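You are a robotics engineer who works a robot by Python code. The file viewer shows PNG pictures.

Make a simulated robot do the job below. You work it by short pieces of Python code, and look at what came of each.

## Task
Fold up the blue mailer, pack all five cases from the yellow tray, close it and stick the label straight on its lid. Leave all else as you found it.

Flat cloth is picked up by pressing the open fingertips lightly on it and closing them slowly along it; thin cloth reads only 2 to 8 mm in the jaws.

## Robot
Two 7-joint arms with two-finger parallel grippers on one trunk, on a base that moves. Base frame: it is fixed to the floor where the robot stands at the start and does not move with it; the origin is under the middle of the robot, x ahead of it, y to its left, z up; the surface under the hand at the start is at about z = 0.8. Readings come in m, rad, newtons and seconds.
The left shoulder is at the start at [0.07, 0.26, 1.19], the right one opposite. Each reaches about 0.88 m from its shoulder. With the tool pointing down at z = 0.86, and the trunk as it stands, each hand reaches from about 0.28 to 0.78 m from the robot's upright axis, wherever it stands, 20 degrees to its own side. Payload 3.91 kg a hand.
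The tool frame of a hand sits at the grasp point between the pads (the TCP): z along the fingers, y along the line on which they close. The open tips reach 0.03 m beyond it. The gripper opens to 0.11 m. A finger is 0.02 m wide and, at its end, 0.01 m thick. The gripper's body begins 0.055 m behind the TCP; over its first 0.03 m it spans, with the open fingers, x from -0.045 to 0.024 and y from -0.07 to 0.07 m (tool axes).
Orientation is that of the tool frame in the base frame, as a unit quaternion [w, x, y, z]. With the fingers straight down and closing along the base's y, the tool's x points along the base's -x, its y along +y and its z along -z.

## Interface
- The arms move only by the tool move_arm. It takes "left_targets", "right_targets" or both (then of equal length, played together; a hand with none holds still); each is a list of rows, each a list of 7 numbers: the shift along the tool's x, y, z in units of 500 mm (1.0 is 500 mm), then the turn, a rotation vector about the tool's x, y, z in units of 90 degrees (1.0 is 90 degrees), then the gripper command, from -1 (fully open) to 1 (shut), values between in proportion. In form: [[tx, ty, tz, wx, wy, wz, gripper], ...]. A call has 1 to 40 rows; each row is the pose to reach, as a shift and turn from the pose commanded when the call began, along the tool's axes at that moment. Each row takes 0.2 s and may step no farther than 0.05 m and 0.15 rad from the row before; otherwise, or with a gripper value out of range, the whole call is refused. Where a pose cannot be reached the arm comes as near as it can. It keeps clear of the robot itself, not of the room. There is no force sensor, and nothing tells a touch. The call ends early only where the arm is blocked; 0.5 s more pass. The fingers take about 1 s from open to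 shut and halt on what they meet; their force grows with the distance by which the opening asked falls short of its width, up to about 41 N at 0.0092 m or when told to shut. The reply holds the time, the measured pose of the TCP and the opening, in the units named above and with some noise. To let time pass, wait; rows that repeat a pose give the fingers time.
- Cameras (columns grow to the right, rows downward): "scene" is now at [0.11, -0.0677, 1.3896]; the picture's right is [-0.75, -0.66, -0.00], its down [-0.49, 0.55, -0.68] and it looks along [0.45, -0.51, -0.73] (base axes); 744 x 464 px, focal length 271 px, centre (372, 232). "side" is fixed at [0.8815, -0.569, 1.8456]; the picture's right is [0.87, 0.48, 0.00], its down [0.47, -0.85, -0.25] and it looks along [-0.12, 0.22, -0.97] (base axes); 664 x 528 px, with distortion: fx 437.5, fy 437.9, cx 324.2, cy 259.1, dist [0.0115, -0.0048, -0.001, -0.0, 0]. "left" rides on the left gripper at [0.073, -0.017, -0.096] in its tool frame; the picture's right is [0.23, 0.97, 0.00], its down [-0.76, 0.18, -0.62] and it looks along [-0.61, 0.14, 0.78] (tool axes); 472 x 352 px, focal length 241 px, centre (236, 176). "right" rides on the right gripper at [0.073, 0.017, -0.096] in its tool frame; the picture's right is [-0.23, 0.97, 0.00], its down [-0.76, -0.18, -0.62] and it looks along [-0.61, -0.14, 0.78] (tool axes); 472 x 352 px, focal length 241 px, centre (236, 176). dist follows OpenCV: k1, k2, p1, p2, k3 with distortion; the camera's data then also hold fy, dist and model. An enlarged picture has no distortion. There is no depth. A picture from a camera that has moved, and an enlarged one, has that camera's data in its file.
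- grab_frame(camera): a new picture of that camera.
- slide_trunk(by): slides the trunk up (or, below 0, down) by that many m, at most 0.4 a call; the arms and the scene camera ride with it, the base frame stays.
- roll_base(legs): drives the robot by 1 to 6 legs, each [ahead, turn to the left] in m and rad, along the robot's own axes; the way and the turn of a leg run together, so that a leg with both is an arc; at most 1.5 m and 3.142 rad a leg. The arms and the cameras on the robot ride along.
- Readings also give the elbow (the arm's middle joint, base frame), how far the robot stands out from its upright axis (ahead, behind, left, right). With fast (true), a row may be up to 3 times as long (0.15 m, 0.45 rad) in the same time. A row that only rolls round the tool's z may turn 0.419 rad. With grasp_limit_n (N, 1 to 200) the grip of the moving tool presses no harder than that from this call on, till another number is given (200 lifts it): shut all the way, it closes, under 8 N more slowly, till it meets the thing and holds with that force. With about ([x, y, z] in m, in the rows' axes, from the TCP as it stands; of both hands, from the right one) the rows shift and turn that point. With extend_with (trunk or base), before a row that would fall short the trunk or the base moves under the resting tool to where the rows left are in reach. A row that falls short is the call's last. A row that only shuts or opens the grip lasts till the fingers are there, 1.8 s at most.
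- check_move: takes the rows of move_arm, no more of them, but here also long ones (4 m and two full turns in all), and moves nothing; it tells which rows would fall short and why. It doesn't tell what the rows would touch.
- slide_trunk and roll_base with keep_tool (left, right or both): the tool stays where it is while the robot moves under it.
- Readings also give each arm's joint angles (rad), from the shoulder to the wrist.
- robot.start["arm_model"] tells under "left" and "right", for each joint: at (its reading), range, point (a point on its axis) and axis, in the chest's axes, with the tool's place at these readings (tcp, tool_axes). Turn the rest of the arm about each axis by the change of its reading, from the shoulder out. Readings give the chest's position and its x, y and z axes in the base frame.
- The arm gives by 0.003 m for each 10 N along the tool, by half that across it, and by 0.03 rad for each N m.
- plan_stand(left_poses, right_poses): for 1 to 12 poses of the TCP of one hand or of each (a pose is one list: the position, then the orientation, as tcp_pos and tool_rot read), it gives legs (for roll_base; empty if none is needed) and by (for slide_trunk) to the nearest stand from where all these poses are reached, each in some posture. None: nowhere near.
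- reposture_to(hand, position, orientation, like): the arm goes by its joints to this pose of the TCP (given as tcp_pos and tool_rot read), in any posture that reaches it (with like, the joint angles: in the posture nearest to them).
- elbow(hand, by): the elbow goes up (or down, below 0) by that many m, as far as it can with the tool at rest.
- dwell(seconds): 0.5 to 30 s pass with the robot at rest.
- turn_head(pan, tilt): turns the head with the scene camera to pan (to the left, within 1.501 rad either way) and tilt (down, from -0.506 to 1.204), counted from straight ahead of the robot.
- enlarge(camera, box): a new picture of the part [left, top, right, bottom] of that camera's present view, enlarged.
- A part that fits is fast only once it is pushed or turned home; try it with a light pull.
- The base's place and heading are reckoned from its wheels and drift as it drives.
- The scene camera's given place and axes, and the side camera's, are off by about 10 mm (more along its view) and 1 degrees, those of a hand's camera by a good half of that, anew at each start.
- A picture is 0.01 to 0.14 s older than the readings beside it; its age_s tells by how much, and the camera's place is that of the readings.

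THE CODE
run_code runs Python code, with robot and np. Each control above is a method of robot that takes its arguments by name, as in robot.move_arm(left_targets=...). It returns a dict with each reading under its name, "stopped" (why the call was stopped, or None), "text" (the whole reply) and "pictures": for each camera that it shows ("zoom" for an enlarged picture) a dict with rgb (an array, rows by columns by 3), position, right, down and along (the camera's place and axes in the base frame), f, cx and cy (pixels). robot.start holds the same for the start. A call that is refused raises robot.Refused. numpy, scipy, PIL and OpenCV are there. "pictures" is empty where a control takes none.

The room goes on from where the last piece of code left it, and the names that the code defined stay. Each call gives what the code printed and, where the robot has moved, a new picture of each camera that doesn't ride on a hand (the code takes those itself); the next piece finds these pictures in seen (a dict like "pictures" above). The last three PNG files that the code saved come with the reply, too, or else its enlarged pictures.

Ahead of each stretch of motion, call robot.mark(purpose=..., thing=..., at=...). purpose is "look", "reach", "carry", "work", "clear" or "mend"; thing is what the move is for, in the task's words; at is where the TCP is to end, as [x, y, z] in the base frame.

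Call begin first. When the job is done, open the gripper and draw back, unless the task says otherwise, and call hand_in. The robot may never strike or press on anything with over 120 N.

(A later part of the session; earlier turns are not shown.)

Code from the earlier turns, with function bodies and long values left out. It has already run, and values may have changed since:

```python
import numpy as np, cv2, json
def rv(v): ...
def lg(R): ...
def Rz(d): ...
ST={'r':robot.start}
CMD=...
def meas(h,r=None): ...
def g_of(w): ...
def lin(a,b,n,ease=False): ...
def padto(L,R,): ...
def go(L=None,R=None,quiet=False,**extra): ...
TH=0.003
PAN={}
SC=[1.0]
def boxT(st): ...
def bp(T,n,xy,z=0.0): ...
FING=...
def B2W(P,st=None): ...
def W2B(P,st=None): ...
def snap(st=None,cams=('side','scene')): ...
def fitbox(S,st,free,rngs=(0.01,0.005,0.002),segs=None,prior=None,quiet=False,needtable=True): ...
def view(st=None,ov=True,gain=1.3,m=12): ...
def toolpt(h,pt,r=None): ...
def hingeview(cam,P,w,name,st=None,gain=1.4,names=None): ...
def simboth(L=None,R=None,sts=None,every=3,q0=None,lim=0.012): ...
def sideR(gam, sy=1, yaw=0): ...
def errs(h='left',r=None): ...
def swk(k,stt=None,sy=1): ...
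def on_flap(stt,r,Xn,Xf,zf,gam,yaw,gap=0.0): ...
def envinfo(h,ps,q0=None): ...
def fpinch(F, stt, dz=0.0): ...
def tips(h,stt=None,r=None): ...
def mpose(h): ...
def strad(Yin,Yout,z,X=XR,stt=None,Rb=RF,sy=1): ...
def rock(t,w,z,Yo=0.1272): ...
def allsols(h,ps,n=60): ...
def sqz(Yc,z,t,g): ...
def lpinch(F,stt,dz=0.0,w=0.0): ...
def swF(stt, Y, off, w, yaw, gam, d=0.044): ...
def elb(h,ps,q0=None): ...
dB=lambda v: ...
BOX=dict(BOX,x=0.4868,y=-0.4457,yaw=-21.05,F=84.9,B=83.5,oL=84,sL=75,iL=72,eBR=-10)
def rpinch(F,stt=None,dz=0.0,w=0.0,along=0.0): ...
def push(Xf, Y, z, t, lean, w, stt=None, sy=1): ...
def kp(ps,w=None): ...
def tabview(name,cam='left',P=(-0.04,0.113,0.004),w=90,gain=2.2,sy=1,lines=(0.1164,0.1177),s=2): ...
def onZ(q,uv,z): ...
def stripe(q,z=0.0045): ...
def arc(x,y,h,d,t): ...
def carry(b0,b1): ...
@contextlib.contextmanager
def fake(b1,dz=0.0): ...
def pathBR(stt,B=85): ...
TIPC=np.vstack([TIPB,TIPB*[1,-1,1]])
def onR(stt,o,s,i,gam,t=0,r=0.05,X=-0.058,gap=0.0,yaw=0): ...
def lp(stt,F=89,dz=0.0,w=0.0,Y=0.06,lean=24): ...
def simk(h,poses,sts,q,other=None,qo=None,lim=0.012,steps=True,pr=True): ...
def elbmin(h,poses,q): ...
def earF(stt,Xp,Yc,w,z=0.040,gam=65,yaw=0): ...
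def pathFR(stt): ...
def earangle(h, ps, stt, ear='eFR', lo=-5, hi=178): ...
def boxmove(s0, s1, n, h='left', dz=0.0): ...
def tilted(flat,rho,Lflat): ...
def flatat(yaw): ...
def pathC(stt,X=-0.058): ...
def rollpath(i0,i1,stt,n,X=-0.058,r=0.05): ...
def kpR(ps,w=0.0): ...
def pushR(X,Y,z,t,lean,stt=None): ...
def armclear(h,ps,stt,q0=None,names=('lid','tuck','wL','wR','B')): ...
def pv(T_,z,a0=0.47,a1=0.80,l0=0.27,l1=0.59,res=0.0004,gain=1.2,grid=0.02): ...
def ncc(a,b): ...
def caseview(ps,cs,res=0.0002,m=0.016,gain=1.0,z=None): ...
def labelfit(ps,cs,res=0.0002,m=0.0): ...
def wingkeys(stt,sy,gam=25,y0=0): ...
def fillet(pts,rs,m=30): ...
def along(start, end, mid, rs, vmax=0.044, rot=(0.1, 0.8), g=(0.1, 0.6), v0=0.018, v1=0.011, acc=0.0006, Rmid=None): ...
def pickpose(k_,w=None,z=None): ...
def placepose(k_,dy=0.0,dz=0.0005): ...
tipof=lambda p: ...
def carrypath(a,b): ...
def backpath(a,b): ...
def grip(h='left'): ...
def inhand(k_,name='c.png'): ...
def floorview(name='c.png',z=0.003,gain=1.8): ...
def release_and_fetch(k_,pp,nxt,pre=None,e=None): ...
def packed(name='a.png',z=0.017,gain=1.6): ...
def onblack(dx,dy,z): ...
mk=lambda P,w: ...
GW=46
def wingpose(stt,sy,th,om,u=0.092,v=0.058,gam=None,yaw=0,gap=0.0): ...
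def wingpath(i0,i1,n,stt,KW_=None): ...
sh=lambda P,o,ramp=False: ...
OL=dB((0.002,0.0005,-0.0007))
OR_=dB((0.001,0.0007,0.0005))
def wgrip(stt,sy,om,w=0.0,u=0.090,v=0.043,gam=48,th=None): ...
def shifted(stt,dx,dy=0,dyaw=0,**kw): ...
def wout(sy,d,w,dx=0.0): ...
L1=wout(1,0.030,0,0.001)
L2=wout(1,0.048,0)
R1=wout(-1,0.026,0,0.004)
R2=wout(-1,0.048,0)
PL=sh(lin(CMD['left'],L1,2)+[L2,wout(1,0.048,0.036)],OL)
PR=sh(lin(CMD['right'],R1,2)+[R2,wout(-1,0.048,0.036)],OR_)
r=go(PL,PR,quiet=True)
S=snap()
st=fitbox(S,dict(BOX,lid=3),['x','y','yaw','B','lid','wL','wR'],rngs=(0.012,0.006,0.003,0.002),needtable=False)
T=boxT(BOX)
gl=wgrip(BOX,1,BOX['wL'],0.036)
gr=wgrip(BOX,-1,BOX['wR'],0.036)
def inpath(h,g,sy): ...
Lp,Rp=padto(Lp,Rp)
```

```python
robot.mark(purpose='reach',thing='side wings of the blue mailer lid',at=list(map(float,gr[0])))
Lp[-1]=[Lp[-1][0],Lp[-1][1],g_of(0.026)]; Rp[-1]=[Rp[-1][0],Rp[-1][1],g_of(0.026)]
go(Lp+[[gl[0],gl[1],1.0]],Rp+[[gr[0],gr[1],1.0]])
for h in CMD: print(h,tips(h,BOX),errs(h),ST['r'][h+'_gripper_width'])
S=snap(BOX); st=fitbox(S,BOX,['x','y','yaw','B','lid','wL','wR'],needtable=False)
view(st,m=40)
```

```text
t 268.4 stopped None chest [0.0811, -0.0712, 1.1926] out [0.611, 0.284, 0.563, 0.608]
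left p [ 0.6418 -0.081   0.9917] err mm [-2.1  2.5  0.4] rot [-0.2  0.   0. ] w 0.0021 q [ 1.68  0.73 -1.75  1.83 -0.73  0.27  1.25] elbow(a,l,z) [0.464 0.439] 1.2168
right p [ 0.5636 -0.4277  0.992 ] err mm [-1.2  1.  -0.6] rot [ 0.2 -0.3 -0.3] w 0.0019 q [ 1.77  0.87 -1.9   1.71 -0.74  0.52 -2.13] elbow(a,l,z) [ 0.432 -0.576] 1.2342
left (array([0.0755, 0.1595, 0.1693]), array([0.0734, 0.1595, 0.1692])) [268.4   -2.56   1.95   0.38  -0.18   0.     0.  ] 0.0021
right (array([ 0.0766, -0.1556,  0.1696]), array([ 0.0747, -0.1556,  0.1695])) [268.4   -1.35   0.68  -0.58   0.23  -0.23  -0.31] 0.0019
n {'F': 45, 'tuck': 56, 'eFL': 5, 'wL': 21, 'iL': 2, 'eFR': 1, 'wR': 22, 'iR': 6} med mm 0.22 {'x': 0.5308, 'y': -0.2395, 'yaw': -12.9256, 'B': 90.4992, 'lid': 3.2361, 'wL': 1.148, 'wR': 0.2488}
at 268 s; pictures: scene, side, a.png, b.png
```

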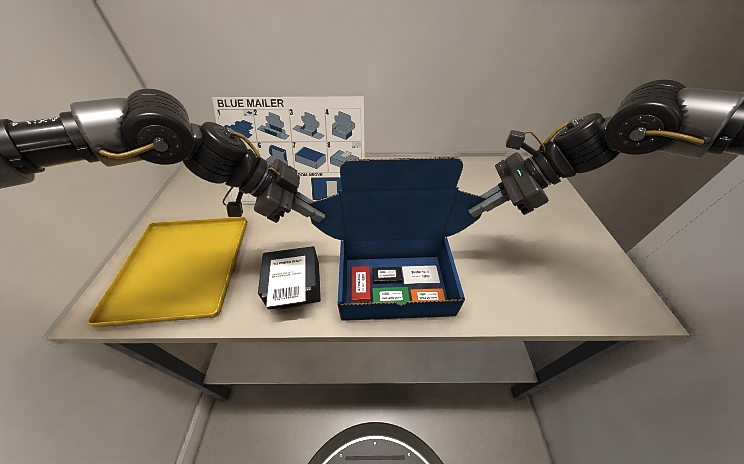

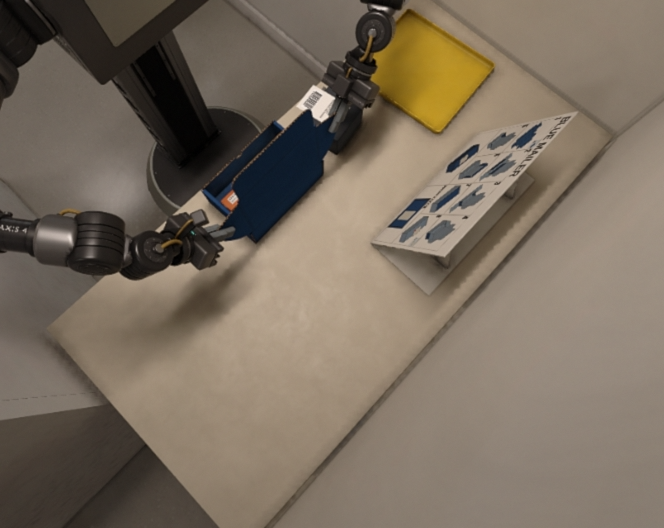

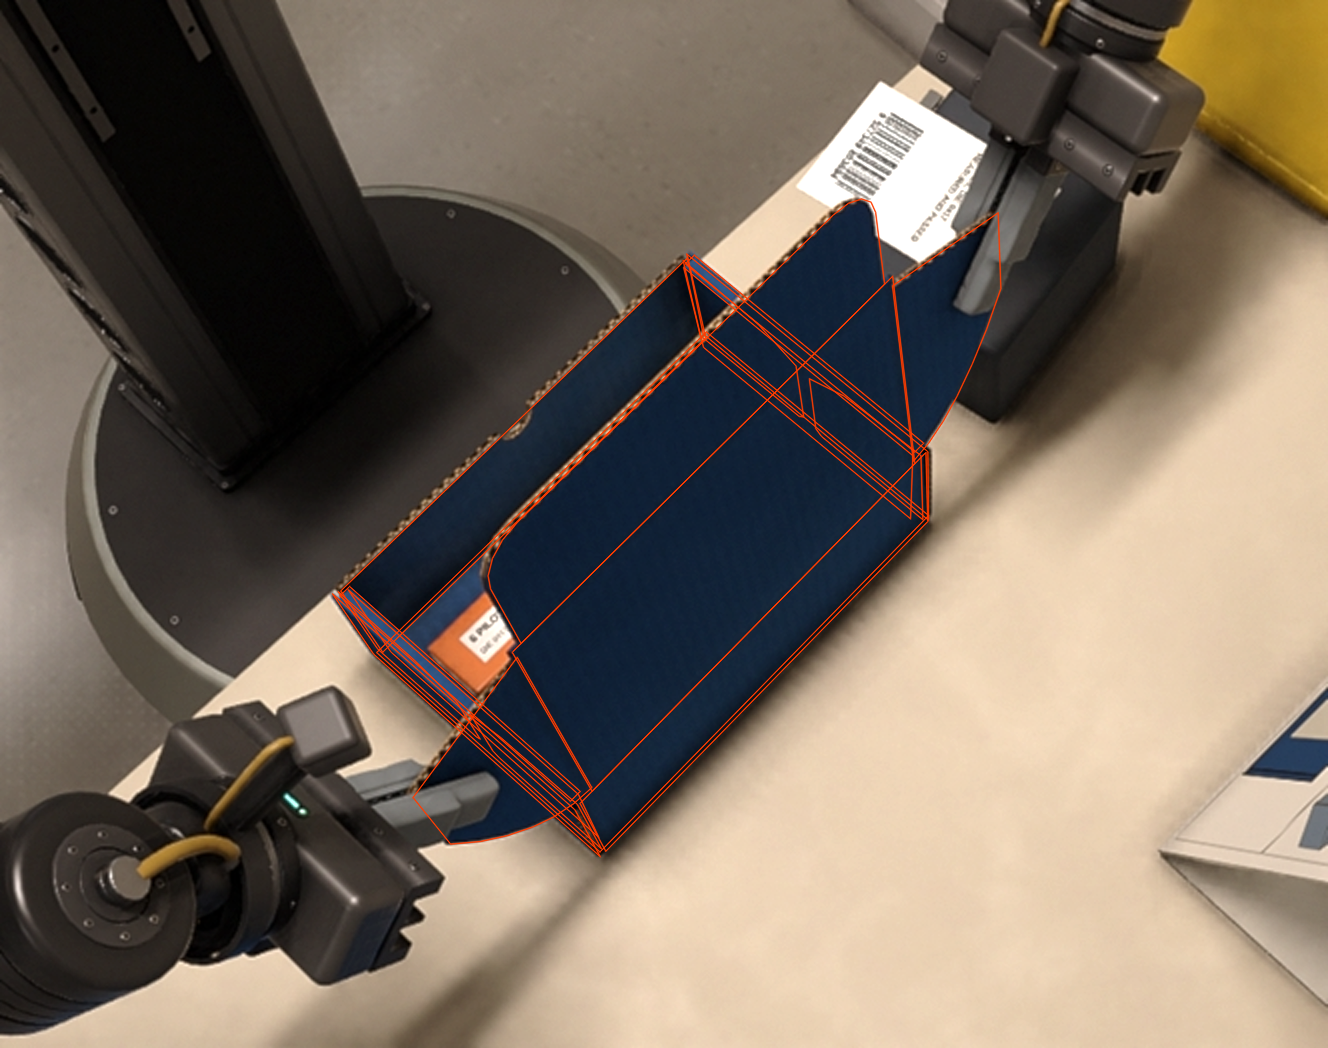

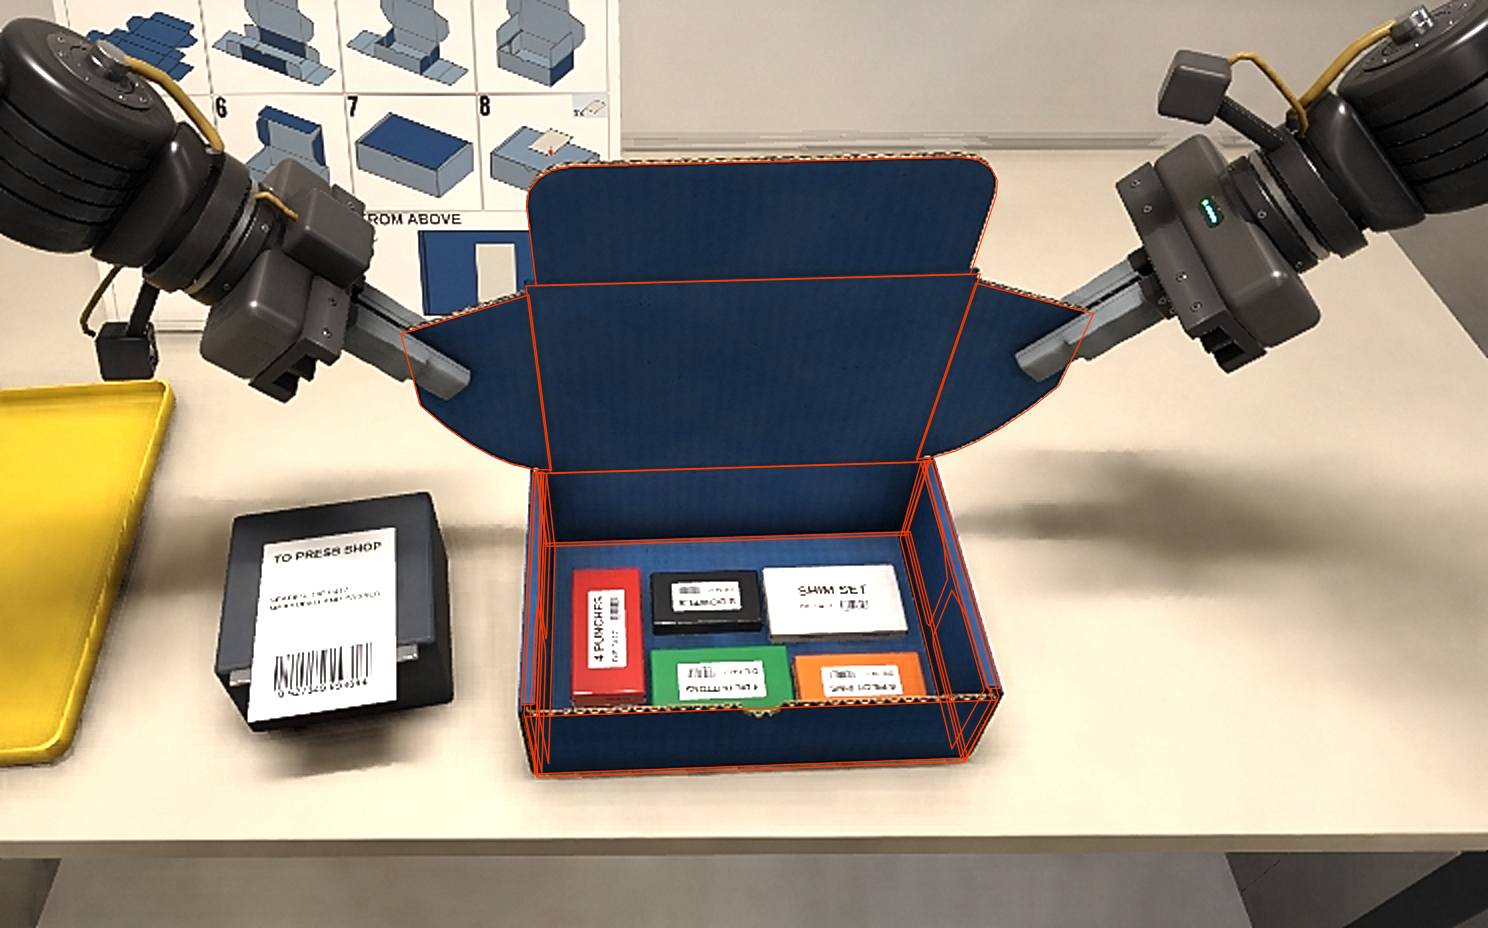

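```python
B0=dict(BOX); OM=60
def stage1(s):
    s2=shifted(B0,0.03*s); s2['z']=B0['z']+0.001*min(1,4*s); s2['wL']=B0['wL']+(OM-B0['wL'])*s; s2['wR']=B0['wR']+(OM-B0['wR'])*s
    l=wgrip(s2,1,s2['wL']); r=wgrip(s2,-1,s2['wR']); l[0]=l[0]+OL; r[0]=r[0]+OR_; l[2]=r[2]=1.0
    return l,r,s2
ee=lambda s:0.5*s+0.5*(3*s*s-2*s**3)
P1=[stage1(ee(i/10)) for i in range(1,11)]
L1=[p[0] for p in P1]; R1=[p[1] for p in P1]; S1=[p[2] for p in P1]
q1=simboth(L1,R1,S1,every=2,lim=0.006)
print(TIPC.min(0),TIPC.max(0),FING.min(0),FING.max(0))
for z in(0.03,0.02,0.01,0,-0.01,-0.03,-0.05):
    m=np.abs(FING[:,2]-z)<0.003; print(z,np.round(FING[m].min(0),4),np.round(FING[m].max(0),4))
for n in('wR','tuck','lid','F'): print(n,np.round(PAN[n]['poly']*SC[0],4).tolist(),PAN[n]['hp']*SC[0])
```

```text
0  hh 0.297  l q[ 1.7  0.7 -1.7  1.9 -0.7  0.2  1.3] {'f+:wL': 0.5, 'f-:wL': -1.0} r q[ 1.8  0.9 -1.9  1.8 -0.7  0.5 -2.1] WALL -0.663 {'f+:wR': -0.6, 'f-:wR': -0.6}
2  hh 0.291  l q[ 1.7  0.8 -1.7  2.  -0.7 -0.   1.5] {'f+:wL': 0.5, 'f-:wL': -1.0} r q[ 1.7  1.  -1.8  1.9 -0.7  0.3 -1.9] WALL -0.678 {'f+:wR': -0.7, 'f-:wR': -0.7}
4  hh 0.279  l q[ 1.7  0.7 -1.7  2.1 -0.7 -0.3  1.8] {'f+:wL': 0.5, 'f-:wL': -1.0} r q[ 1.7  1.  -1.8  2.  -0.7 -0.  -1.6] WALL -0.686 {'f+:wR': -1.0, 'f-:wR': -1.0}
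6  hh 0.264  l q[ 1.7  0.7 -1.7  2.2 -0.8 -0.5  2.2] {'f+:wL': 0.3, 'f-:wL': -0.8} r q[ 1.7  1.  -1.8  2.2 -0.7 -0.3 -1.3] WALL -0.680 {'f+:wR': -1.3, 'f-:wR': -1.3}
8  hh 0.224  l q[ 1.7  0.5 -1.8  2.2 -1.  -0.7  2.6] {'f+:wL': 0.0, 'f-:wL': -0.5} r q[ 1.7  0.9 -1.8  2.2 -0.8 -0.5 -1. ] WALL -0.660 {'f+:wR': -1.5, 'f-:wR': -1.5}
9  hh 0.211  l q[ 1.8  0.5 -1.8  2.2 -1.1 -0.7  2.7] {'f+:wL': -0.0, 'f-:wL': -0.5} r q[ 1.8  0.8 -1.8  2.3 -0.8 -0.6 -0.9] {'f+:wR': -1.4, 'f-:wR': -1.4}
[-0.01  -0.01   0.005] [0.01 0.01 0.03] [-0.014  0.    -0.07 ] [0.014 0.016 0.03 ]
0.03 [-0.01    0.      0.0275] [0.01 0.01 0.03]
0.02 [-0.01    0.      0.0175] [0.01   0.01   0.0225]
0.01 [-0.01    0.      0.0075] [0.01   0.01   0.0125]
0 [-0.01   0.    -0.003] [0.01   0.0145 0.0025]
-0.01 [-0.01   0.    -0.012] [ 0.01    0.0145 -0.009 ]
-0.03 [-0.01  0.   -0.03] [ 0.01    0.0145 -0.03  ]
-0.05 [-0.014   0.     -0.0492] [ 0.014   0.016  -0.0492]
wR [[0.1646, -0.1257], [0.1703, -0.1373], [0.1793, -0.1483], [0.1929, -0.1603], [0.2094, -0.1718], [0.2299, -0.1831], [0.2883, -0.1831], [0.3126, -0.114], [0.1628, -0.114]] [ 0.    -0.114  0.   ]
tuck [[0.3188, -0.1097], [0.3687, -0.1097], [0.3772, -0.108], [0.3843, -0.1032], [0.389, -0.0962], [0.3908, -0.0877], [0.3908, 0.0877], [0.389, 0.0962], [0.3843, 0.1032], [0.3772, 0.108], [0.3687, 0.1097], [0.3188, 0.1097]] [0.3188 0.     0.    ]
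lid [[0.1595, -0.1148], [0.3188, -0.1148], [0.3188, 0.1148], [0.1595, 0.1148]] [0.1595 0.     0.    ]
F [[-0.159, -0.123], [-0.0815, -0.123], [-0.0815, 0.123], [-0.159, 0.123]] [-0.0815  0.      0.    ]
at 268 s; pictures: none, as the robot has not moved
```

```python
robot.mark(purpose='work',thing='fold the side wings of the mailer lid inward',at=list(map(float,R1[-1][0])))
go(L1,R1)
for h in CMD: print(h,tips(h,S1[-1]),errs(h),ST['r'][h+'_gripper_width'])
s0=dict(S1[-1],z=B0['z'])
S=snap(s0); st=fitbox(S,s0,['x','y','yaw','B','lid','wL','wR'],needtable=False)
view(st,m=40)
```

```text
t 270.9 stopped None chest [0.0813, -0.0711, 1.1929] out [0.562, 0.284, 0.478, 0.596]
left p [ 0.6142 -0.1077  0.9892] err mm [-0.6  1.5 -0.2] rot [-0.2  0.2 -0.3] w 0.0021 q [ 1.76  0.48 -1.82  2.24 -1.06 -0.7   2.7 ] elbow(a,l,z) [0.509 0.362] 1.2488
right p [ 0.5483 -0.393   0.9913] err mm [-0.4 -0.4  0.7] rot [0.1 0.2 0.1] w 0.0019 q [ 1.76  0.84 -1.85  2.26 -0.82 -0.57 -0.89] elbow(a,l,z) [ 0.438 -0.568] 1.2344
left (array([0.0406, 0.1381, 0.1676]), array([0.0395, 0.1363, 0.1676])) [270.9   -0.92   1.29  -0.21  -0.21   0.21  -0.26] 0.0021
right (array([ 0.0402, -0.1361,  0.1697]), array([ 0.0393, -0.1345,  0.1696])) [270.9   -0.27  -0.5    0.69   0.08   0.19   0.05] 0.0019
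n {'F': 39, 'tuck': 58, 'wL': 8, 'iL': 5, 'eFR': 1, 'wR': 16, 'iR': 3, 'eFL': 5} med mm 0.20 {'x': 0.5582, 'y': -0.2456, 'yaw': -13.2435, 'B': 88.6255, 'lid': 4.9215, 'wL': 59.6126, 'wR': 58.2974}
at 271 s; pictures: scene, side, a.png, b.png
```

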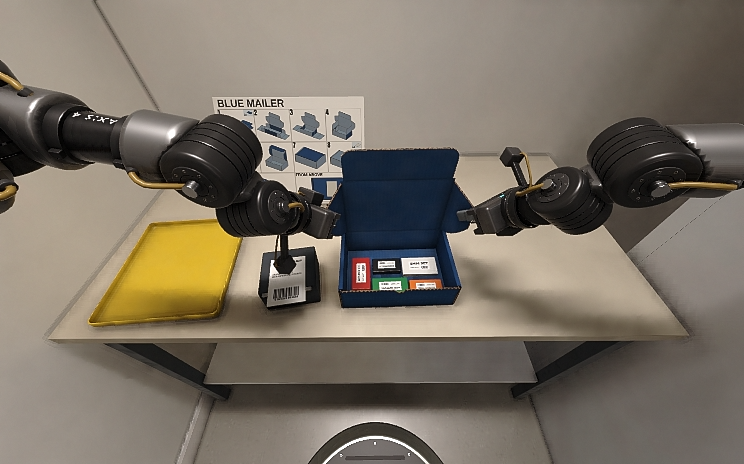

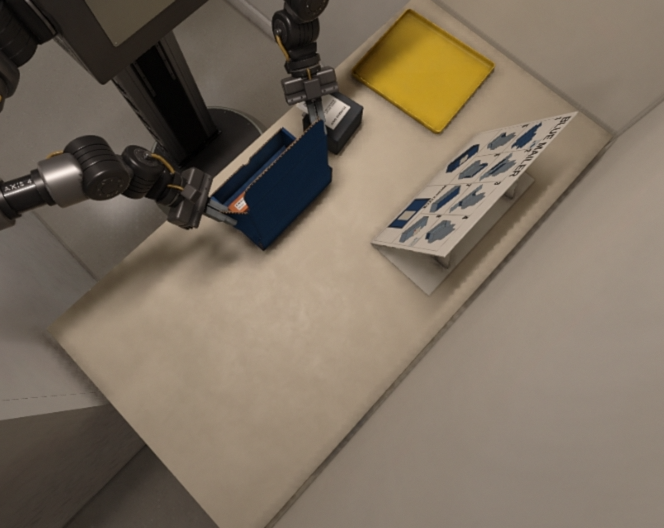

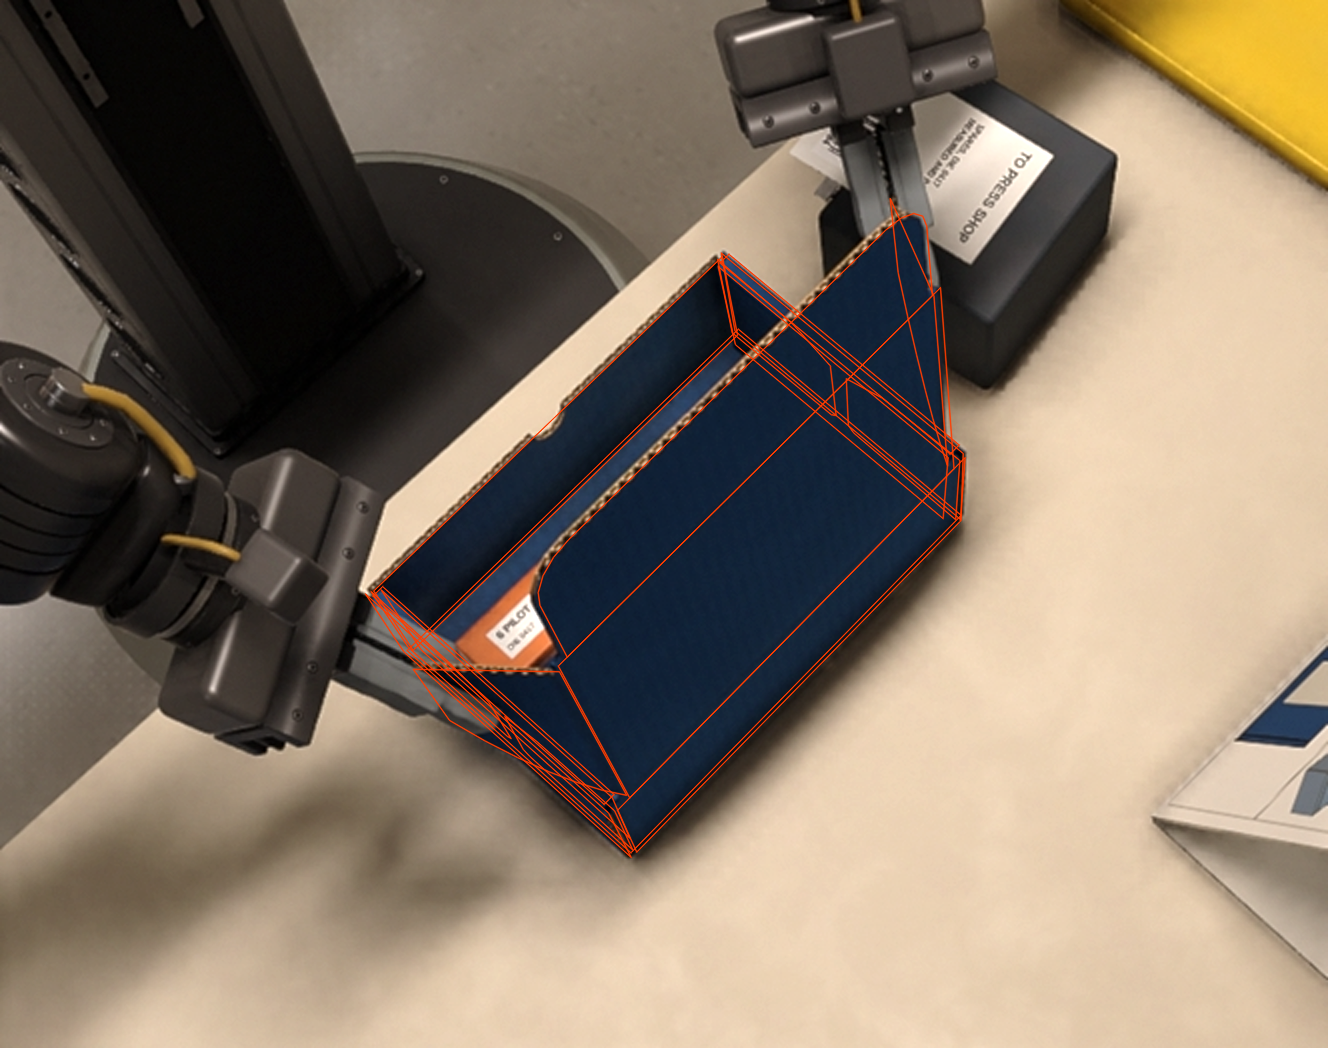

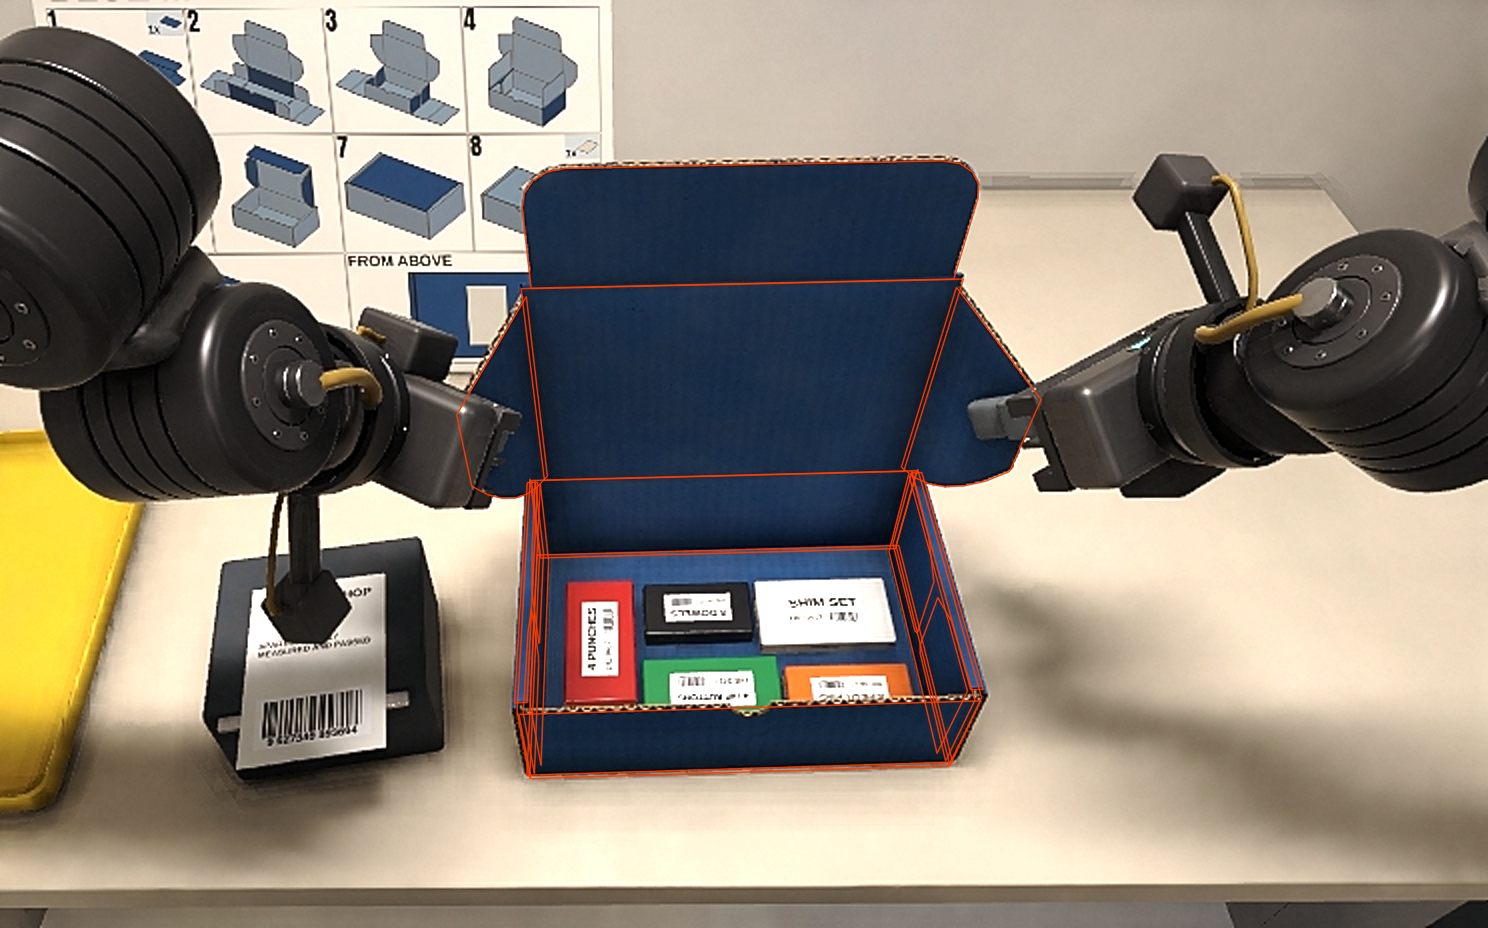

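```python
BOX.update(st)
SW=dict(S1[-1],z=B0['z']+0.0005)
UP,VP=0.0968,0.037
RA={1:CMD['left'][1].copy(),-1:CMD['right'][1].copy()}
def sideRot(stt,sy,gam,psi):
    Rb=sideR(gam,sy,-sy*psi)
    if sy>0: Rb=Rb@Rz(180)
    return Rz(stt['yaw'])@Rb
def cpose(stt,sy,th,om,psi,w,u=None,v=None,gap=0.0,gam=48):
    u=UP if u is None else u; v=VP if v is None else v
    n='wL' if sy>0 else 'wR'; s2=dict(stt,lid=th,wL=om,wR=om); T=boxT(s2); P=bp(T,n,(0.1592+u,sy*(0.1138+v)),-TH/2-gap-0.001)[0]
    R0=sideRot(stt,sy,48,60); dR=lg(RA[sy]@R0.T); R=rv(dR*np.clip(psi/60,0,1))@sideRot(stt,sy,gam,psi)
    piv=np.array([-sy*0.009,w/2+0.001,0.029])
    return [P-R@piv+(OL if sy>0 else OR_),R,g_of(w)],s2
for sy,h in((1,'left'),(-1,'right')):
    p,_=cpose(SW,sy,SW['lid'],60,60,0.0); print(h,np.round((p[0]-CMD[h][0])*1e3,1),np.round(np.degrees(lg(p[1].T@CMD[h][1])),2))
K2=np.array([[3.1,60,60,0.008],[3.1,61,58,0.018],[3.5,65,53,0.030],[4,71,46,0.040],[4.5,77,38,0.046],[5,83,30,0.046],[6,89,22,0.046],[7.5,94,14,0.046],[9.5,97,7.5,0.046],[11,98,4,0.046]])
P2=[(cpose(SW,1,*k),cpose(SW,-1,*k)) for k in K2[1:]]
L2=[[CMD['left'][0],CMD['left'][1],g_of(0.008)]]+[a[0] for a,b in P2]; R2=[[CMD['right'][0],CMD['right'][1],g_of(0.008)]]+[b[0] for a,b in P2]; S2=[SW]+[b[1] for a,b in P2]
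q2=simboth(sh(L2,-OL),sh(R2,-OR_),S2,every=1,lim=0.02)
K3=np.array([[15,98,3,0.046],[22,98,2,0.044],[30,98,2,0.04],[38,97,2,0.036],[45,96,2,0.036],[50,95,2,0.036],[53,94,2,0.036]])
P3=[(cpose(SW,1,*k),cpose(SW,-1,*k)) for k in K3]
L3=[a[0] for a,b in P3]; R3=[b[0] for a,b in P3]; S3=[b[1] for a,b in P3]
q3=simboth(sh(L3,-OL),sh(R3,-OR_),S3,every=1,lim=0.02,q0=q2)
for P in(L2+L3,R2+R3): print([ (round(np.linalg.norm(b[0]-a[0])*1e3),round(np.linalg.norm(lg(a[1].T@b[1])),3)) for a,b in zip(P,P[1:])])
```

```text
left [ 1.   1.1 -0.4] [-0.  0. -0.]
right [ 0.4 -1.4 -0.4] [-0.  0.  0.]
0  hh 0.211  l q[ 1.8  0.5 -1.8  2.2 -1.1 -0.7  2.7] {'f+:wL': 2.5, 'f-:wL': 2.5} r q[ 1.8  0.8 -1.9  2.3 -0.8 -0.6 -0.9] WALL -0.650 {'f+:wR': 2.5, 'f-:wR': 2.5}
1  hh 0.203  l q[ 1.8  0.5 -1.8  2.2 -1.1 -0.7  2.7] {'f+:wL': -0.1, 'f-:wL': 13.3} r q[ 1.7  0.8 -1.9  2.3 -0.8 -0.6 -0.9] WALL -0.650 {'f+:wR': -0.1, 'f-:wR': 13.3}
2  hh 0.197  l q[ 1.7  0.5 -1.8  2.2 -1.  -0.7  2.5] {'f+:wL': -0.3} r q[ 1.7  0.9 -1.8  2.3 -0.8 -0.5 -1. ] WALL -0.657 {'f+:wR': -0.3}
3  hh 0.182  l q[ 1.7  0.6 -1.8  2.2 -0.9 -0.6  2.3] {'f+:wL': -0.5} r q[ 1.7  0.9 -1.8  2.2 -0.7 -0.4 -1.2] WALL -0.666 {'f+:wR': -0.5}
4  hh 0.177  l q[ 1.7  0.6 -1.7  2.2 -0.8 -0.5  2.1] {'f+:wL': -0.7} r q[ 1.7  0.9 -1.8  2.2 -0.7 -0.3 -1.4] WALL -0.673 {'f+:wR': -0.7}
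5  hh 0.183  l q[ 1.6  0.7 -1.7  2.2 -0.8 -0.3  1.9] {'f+:wL': -0.7, 'f-:wL': 17.8} r q[ 1.7  0.9 -1.8  2.1 -0.7 -0.1 -1.5] WALL -0.676 {'f+:wR': -0.7, 'f-:wR': 17.8}
6  hh 0.189  l q[ 1.6  0.7 -1.7  2.1 -0.7 -0.2  1.8] {'f+:wL': -0.7, 'f-:wL': 14.8} r q[ 1.7  0.9 -1.8  2.1 -0.7  0.  -1.6] WALL -0.674 {'f+:wR': -0.7, 'f-:wR': 14.8}
7  hh 0.198  l q[ 1.6  0.7 -1.7  2.  -0.7 -0.   1.6] {'f+:wL': -0.6, 'f-:wL': 13.9} r q[ 1.7  0.9 -1.8  2.  -0.7  0.2 -1.8] WALL -0.670 {'f+:wR': -0.6, 'f-:wR': 13.9}
8  hh 0.206  l q[ 1.6  0.7 -1.7  2.  -0.7  0.1  1.5] {'f+:wL': -0.4, 'f-:wL': 14.1} r q[ 1.7  0.9 -1.8  1.9 -0.7  0.3 -1.9] WALL -0.664 {'f+:wR': -0.4, 'f-:wR': 14.1}
9  hh 0.212  l q[ 1.6  0.7 -1.7  2.  -0.7  0.1  1.4] {'f+:wL': -1.0, 'f-:wL': 14.4} r q[ 1.7  0.9 -1.8  1.9 -0.7  0.4 -1.9] WALL -0.661 {'f+:wR': -1.0, 'f-:wR': 14.4}
0  hh 0.214  l q[ 1.6  0.7 -1.7  2.  -0.7  0.1  1.4] {'f+:wL': -1.1, 'f-:wL': 13.8} r q[ 1.7  0.9 -1.9  1.9 -0.7  0.4 -1.9] WALL -0.662 {'f+:wR': -1.1, 'f-:wR': 13.8}
1  hh 0.216  l q[ 1.6  0.7 -1.7  2.  -0.7  0.1  1.4] {'f+:wL': -1.3, 'f-:wL': 10.4} r q[ 1.7  0.9 -1.9  1.9 -0.7  0.3 -2. ] WALL -0.664 {'f+:wR': -1.3, 'f-:wR': 10.4}
2  hh 0.216  l q[ 1.6  0.7 -1.7  2.  -0.7  0.1  1.4] {'f+:wL': -1.2, 'f-:wL': 4.7} r q[ 1.7  0.9 -1.9  2.  -0.7  0.3 -2. ] WALL -0.667 {'f+:wR': -1.2, 'f-:wR': 4.7}
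3  hh 0.218  l q[ 1.6  0.7 -1.7  2.  -0.7  0.1  1.4] {'f+:wL': -1.0, 'f-:wL': 1.9} r q[ 1.7  0.9 -1.9  2.  -0.7  0.3 -2. ] WALL -0.669 {'f+:wR': -1.0, 'f-:wR': 1.9}
4  hh 0.219  l q[ 1.5  0.7 -1.8  2.  -0.7  0.   1.4] ENV 0.057 {'f+:wL': -0.8, 'f-:wL': 1.0} r q[ 1.6  0.9 -1.9  2.  -0.7  0.3 -2. ] WALL -0.671 {'f+:wR': -0.8, 'f-:wR': 1.0}
5  hh 0.220  l q[ 1.5  0.7 -1.8  2.  -0.7  0.   1.4] ENV 0.048 {'f+:wL': -0.6, 'f+:sL': 18.6, 'f-:wL': 0.4, 'f-:sL': 18.5} r q[ 1.6  0.9 -1.9  2.  -0.6  0.3 -2. ] WALL -0.671 {'f+:wR': -0.6, 'f+:sR': 18.6, 'f-:wR': 0.4, 'f-:sR': 18.5}
6  hh 0.222  l q[ 1.5  0.7 -1.8  2.  -0.7  0.   1.3] ENV 0.043 {'f+:wL': -0.5, 'f+:oL': 14.9, 'f+:sL': 13.5, 'f+:iL': 16.4, 'f-:eFL': 18.2, 'f-:wL': -0.1, 'f-:oL': 14.8, 'f-:sL': 13.3, 'f-:iL': 15.8} r q[ 1.6  0.9 -1.9  2.  -0.6  0.3 -2. ] WALL -0.672 {'f+:wR': -0.5, 'f+:oR': 14.9, 'f+:sR': 13.5, 'f+:iR': 16.4, 'f-:eFR': 18.2, 'f-:wR': -0.1, 'f-:oR': 14.8, 'f-:sR': 13.3, 'f-:iR': 15.8}
[(7, np.float64(0.035)), (7, np.float64(0.087)), (6, np.float64(0.122)), (4, np.float64(0.14)), (1, np.float64(0.14)), (1, np.float64(0.14)), (1, np.float64(0.14)), (2, np.float64(0.114)), (2, np.float64(0.061)), (7, np.float64(0.017)), (12, np.float64(0.017)), (13, np.float64(0.0)), (13, np.float64(0.0)), (13, np.float64(0.0)), (9, np.float64(0.0)), (5, np.float64(0.0))]
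[(7, np.float64(0.035)), (7, np.float64(0.087)), (6, np.float64(0.122)), (4, np.float64(0.14)), (1, np.float64(0.14)), (1, np.float64(0.14)), (1, np.float64(0.14)), (2, np.float64(0.114)), (2, np.float64(0.061)), (7, np.float64(0.017)), (12, np.float64(0.017)), (13, np.float64(0.0)), (13, np.float64(0.0)), (13, np.float64(0.0)), (9, np.float64(0.0)), (5, np.float64(0.0))]
at 271 s; pictures: none, as the robot has not moved
```

```python
robot.mark(purpose='work',thing='fold the side wings of the mailer lid inward',at=list(map(float,R2[-1][0])))
go(L2,R2)
for h in CMD: print(h,tips(h,SW),errs(h),ST['r'][h+'_gripper_width'])
s0=dict(S2[-1],z=B0['z'])
S=snap(s0); st=fitbox(S,s0,['x','y','yaw','B','lid','wL','wR'],needtable=False)
view(st,m=40)
```

```text
t 273.7 stopped None chest [0.0813, -0.0704, 1.1893] out [0.567, 0.284, 0.546, 0.609]
left p [ 0.5909 -0.1115  0.9826] err mm [-2.2  2.8 -0.5] rot [-0.3  0.2 -0.3] w 0.0456 q [ 1.64  0.69 -1.71  1.97 -0.73  0.14  1.43] elbow(a,l,z) [0.477 0.43 ] 1.2068
right p [ 0.5304 -0.38    0.9855] err mm [-1.  -1.5  1.2] rot [ 0.5 -0.1  0. ] w 0.0461 q [ 1.74  0.88 -1.85  1.92 -0.7   0.37 -1.92] elbow(a,l,z) [ 0.429 -0.581] 1.2222
left (array([0.0238, 0.1198, 0.1602]), array([-0.0217,  0.1168,  0.1602])) [273.7   -2.82   2.2   -0.48  -0.29   0.09  -0.28] 0.0456
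right (array([ 0.0253, -0.118 ,  0.1632]), array([-0.0206, -0.1148,  0.1631])) [273.7   -0.65  -1.69   1.22   0.47  -0.02   0.04] 0.0461
n {'F': 43, 'eFL': 6, 'wL': 4, 'iL': 4, 'eBR': 5, 'eFR': 1, 'wR': 11, 'iR': 7} med mm 0.36 {'x': 0.5573, 'y': -0.2439, 'yaw': -12.902, 'B': 102.9504, 'lid': -9.2542, 'wL': 111.683, 'wR': 103.0752}
at 274 s; pictures: scene, side, a.png, b.png
```

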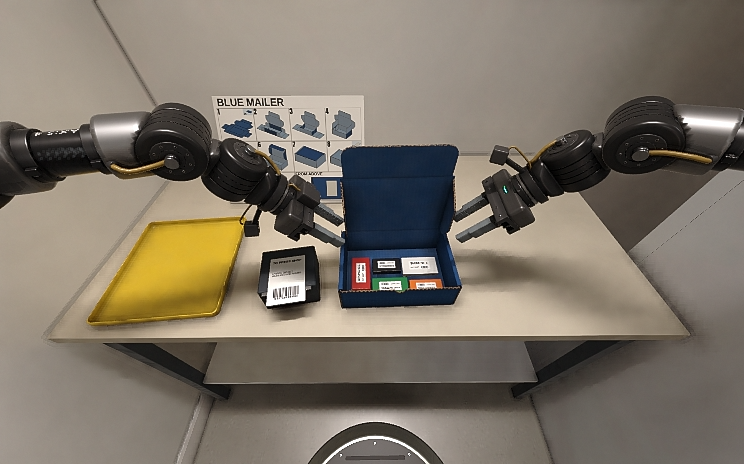

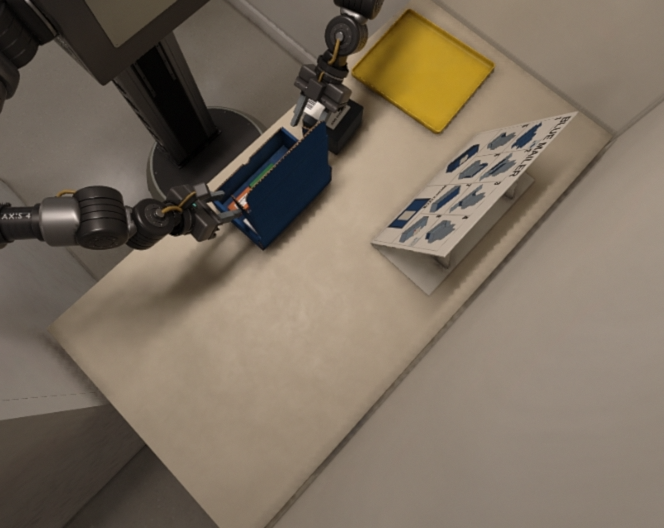

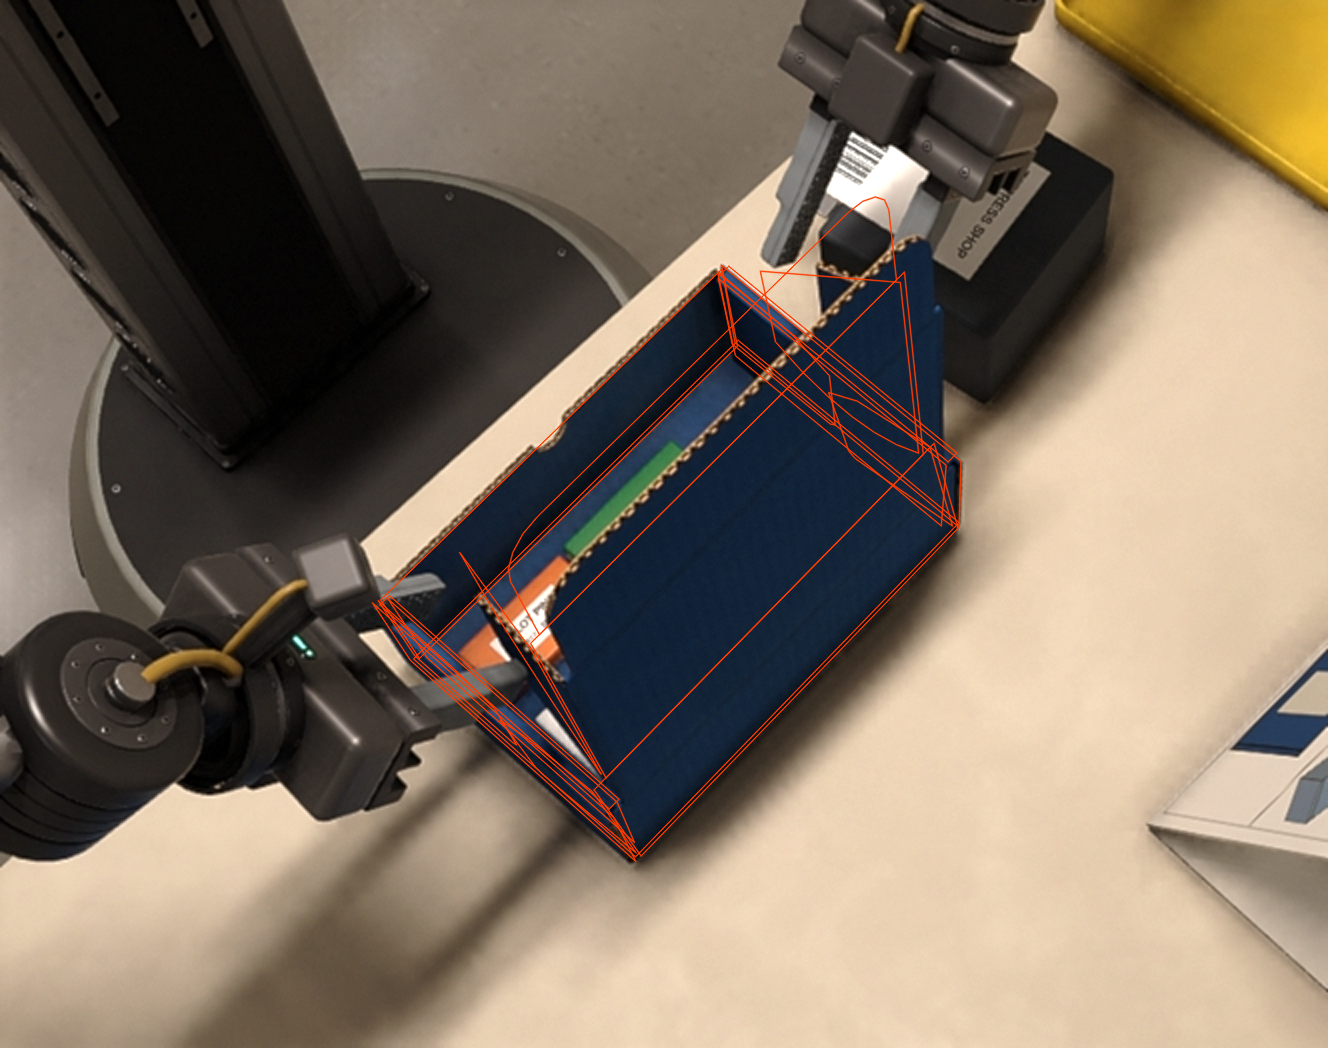

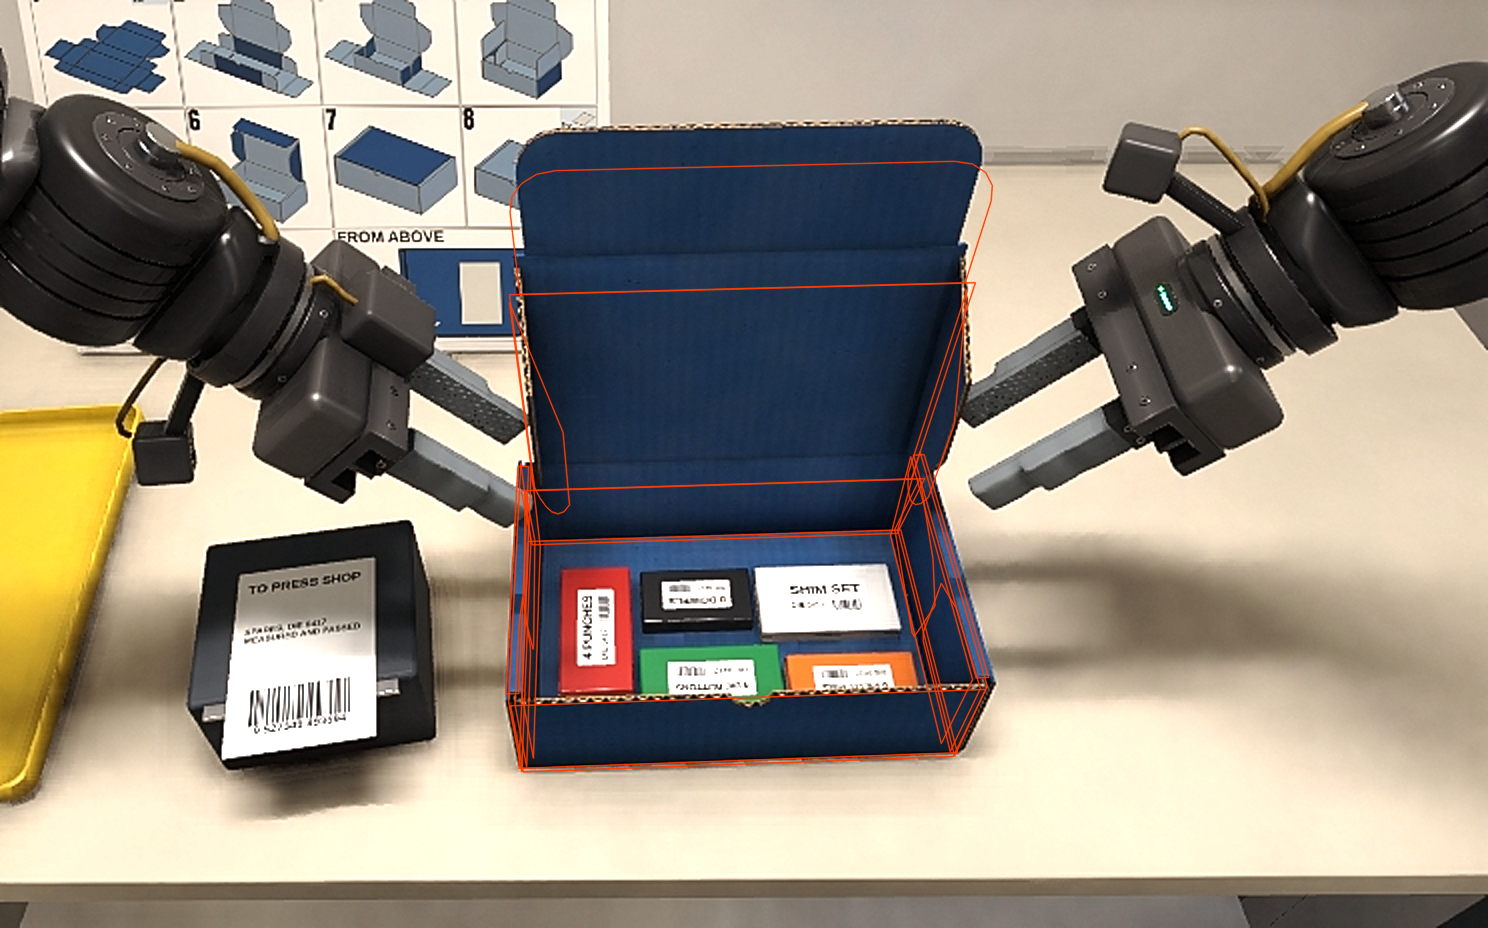

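```python
s0=dict(BOX,B=89,lid=1,wL=92,wR=92)
st=fitbox(S,s0,['x','y','yaw','B','lid','wL','wR'],needtable=False)
st=fitbox(S,st,['x','y','yaw','B','lid','tuck','wL','wR'],rngs=(0.004,0.002),needtable=False)
view(st,m=20,gain=1.6)
def onwing(h,stt,r=None):
    r=r or ST['r']; sy=1 if h=='left' else -1; n='wL' if sy>0 else 'wR'; T=boxT(stt); w=r[h+'_gripper_width']; out=[]
    for y in(w/2,w/2+0.01,-w/2,-w/2-0.01):
        P=toolpt(h,(-sy*0.01,y,0.03),r); Lc=(P-T[n][1])@T[n][0]; out.append([Lc[0]-0.1595,abs(Lc[1])-0.114,-Lc[2]-TH/2])
    return np.round(np.array(out)*1e3,1)
for h in CMD: print(h,onwing(h,st))
```

```text
n {'F': 35, 'tuck': 59, 'iL': 3, 'eBR': 4, 'eFR': 1, 'wR': 14, 'iR': 9, 'eFL': 5} med mm 0.24 {'x': 0.5571, 'y': -0.245, 'yaw': -13.1098, 'B': 88.3161, 'lid': 3.6034, 'wL': 92.0, 'wR': 95.5034}
n {'F': 43, 'tuck': 61, 'eFL': 5, 'eBR': 4, 'wR': 17, 'iR': 9, 'eBL': 1, 'wL': 1, 'iL': 2} med mm 0.23 {'x': 0.5569, 'y': -0.2454, 'yaw': -13.0001, 'B': 87.9178, 'lid': 4.6001, 'tuck': -1.5628, 'wL': 63.3086, 'wR': 95.9386}
left [[ 89.9  46.3 -27. ]
 [ 89.4  37.7 -21.9]
 [ 91.9  85.6 -50.1]
 [ 92.3  94.2 -55.2]]
right [[ 92.8  51.    0.8]
 [ 92.4  41.    0.5]
 [ 94.8  97.    2.5]
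 [ 95.2 107.    2.8]]
at 274 s; pictures: a.png, b.png
```

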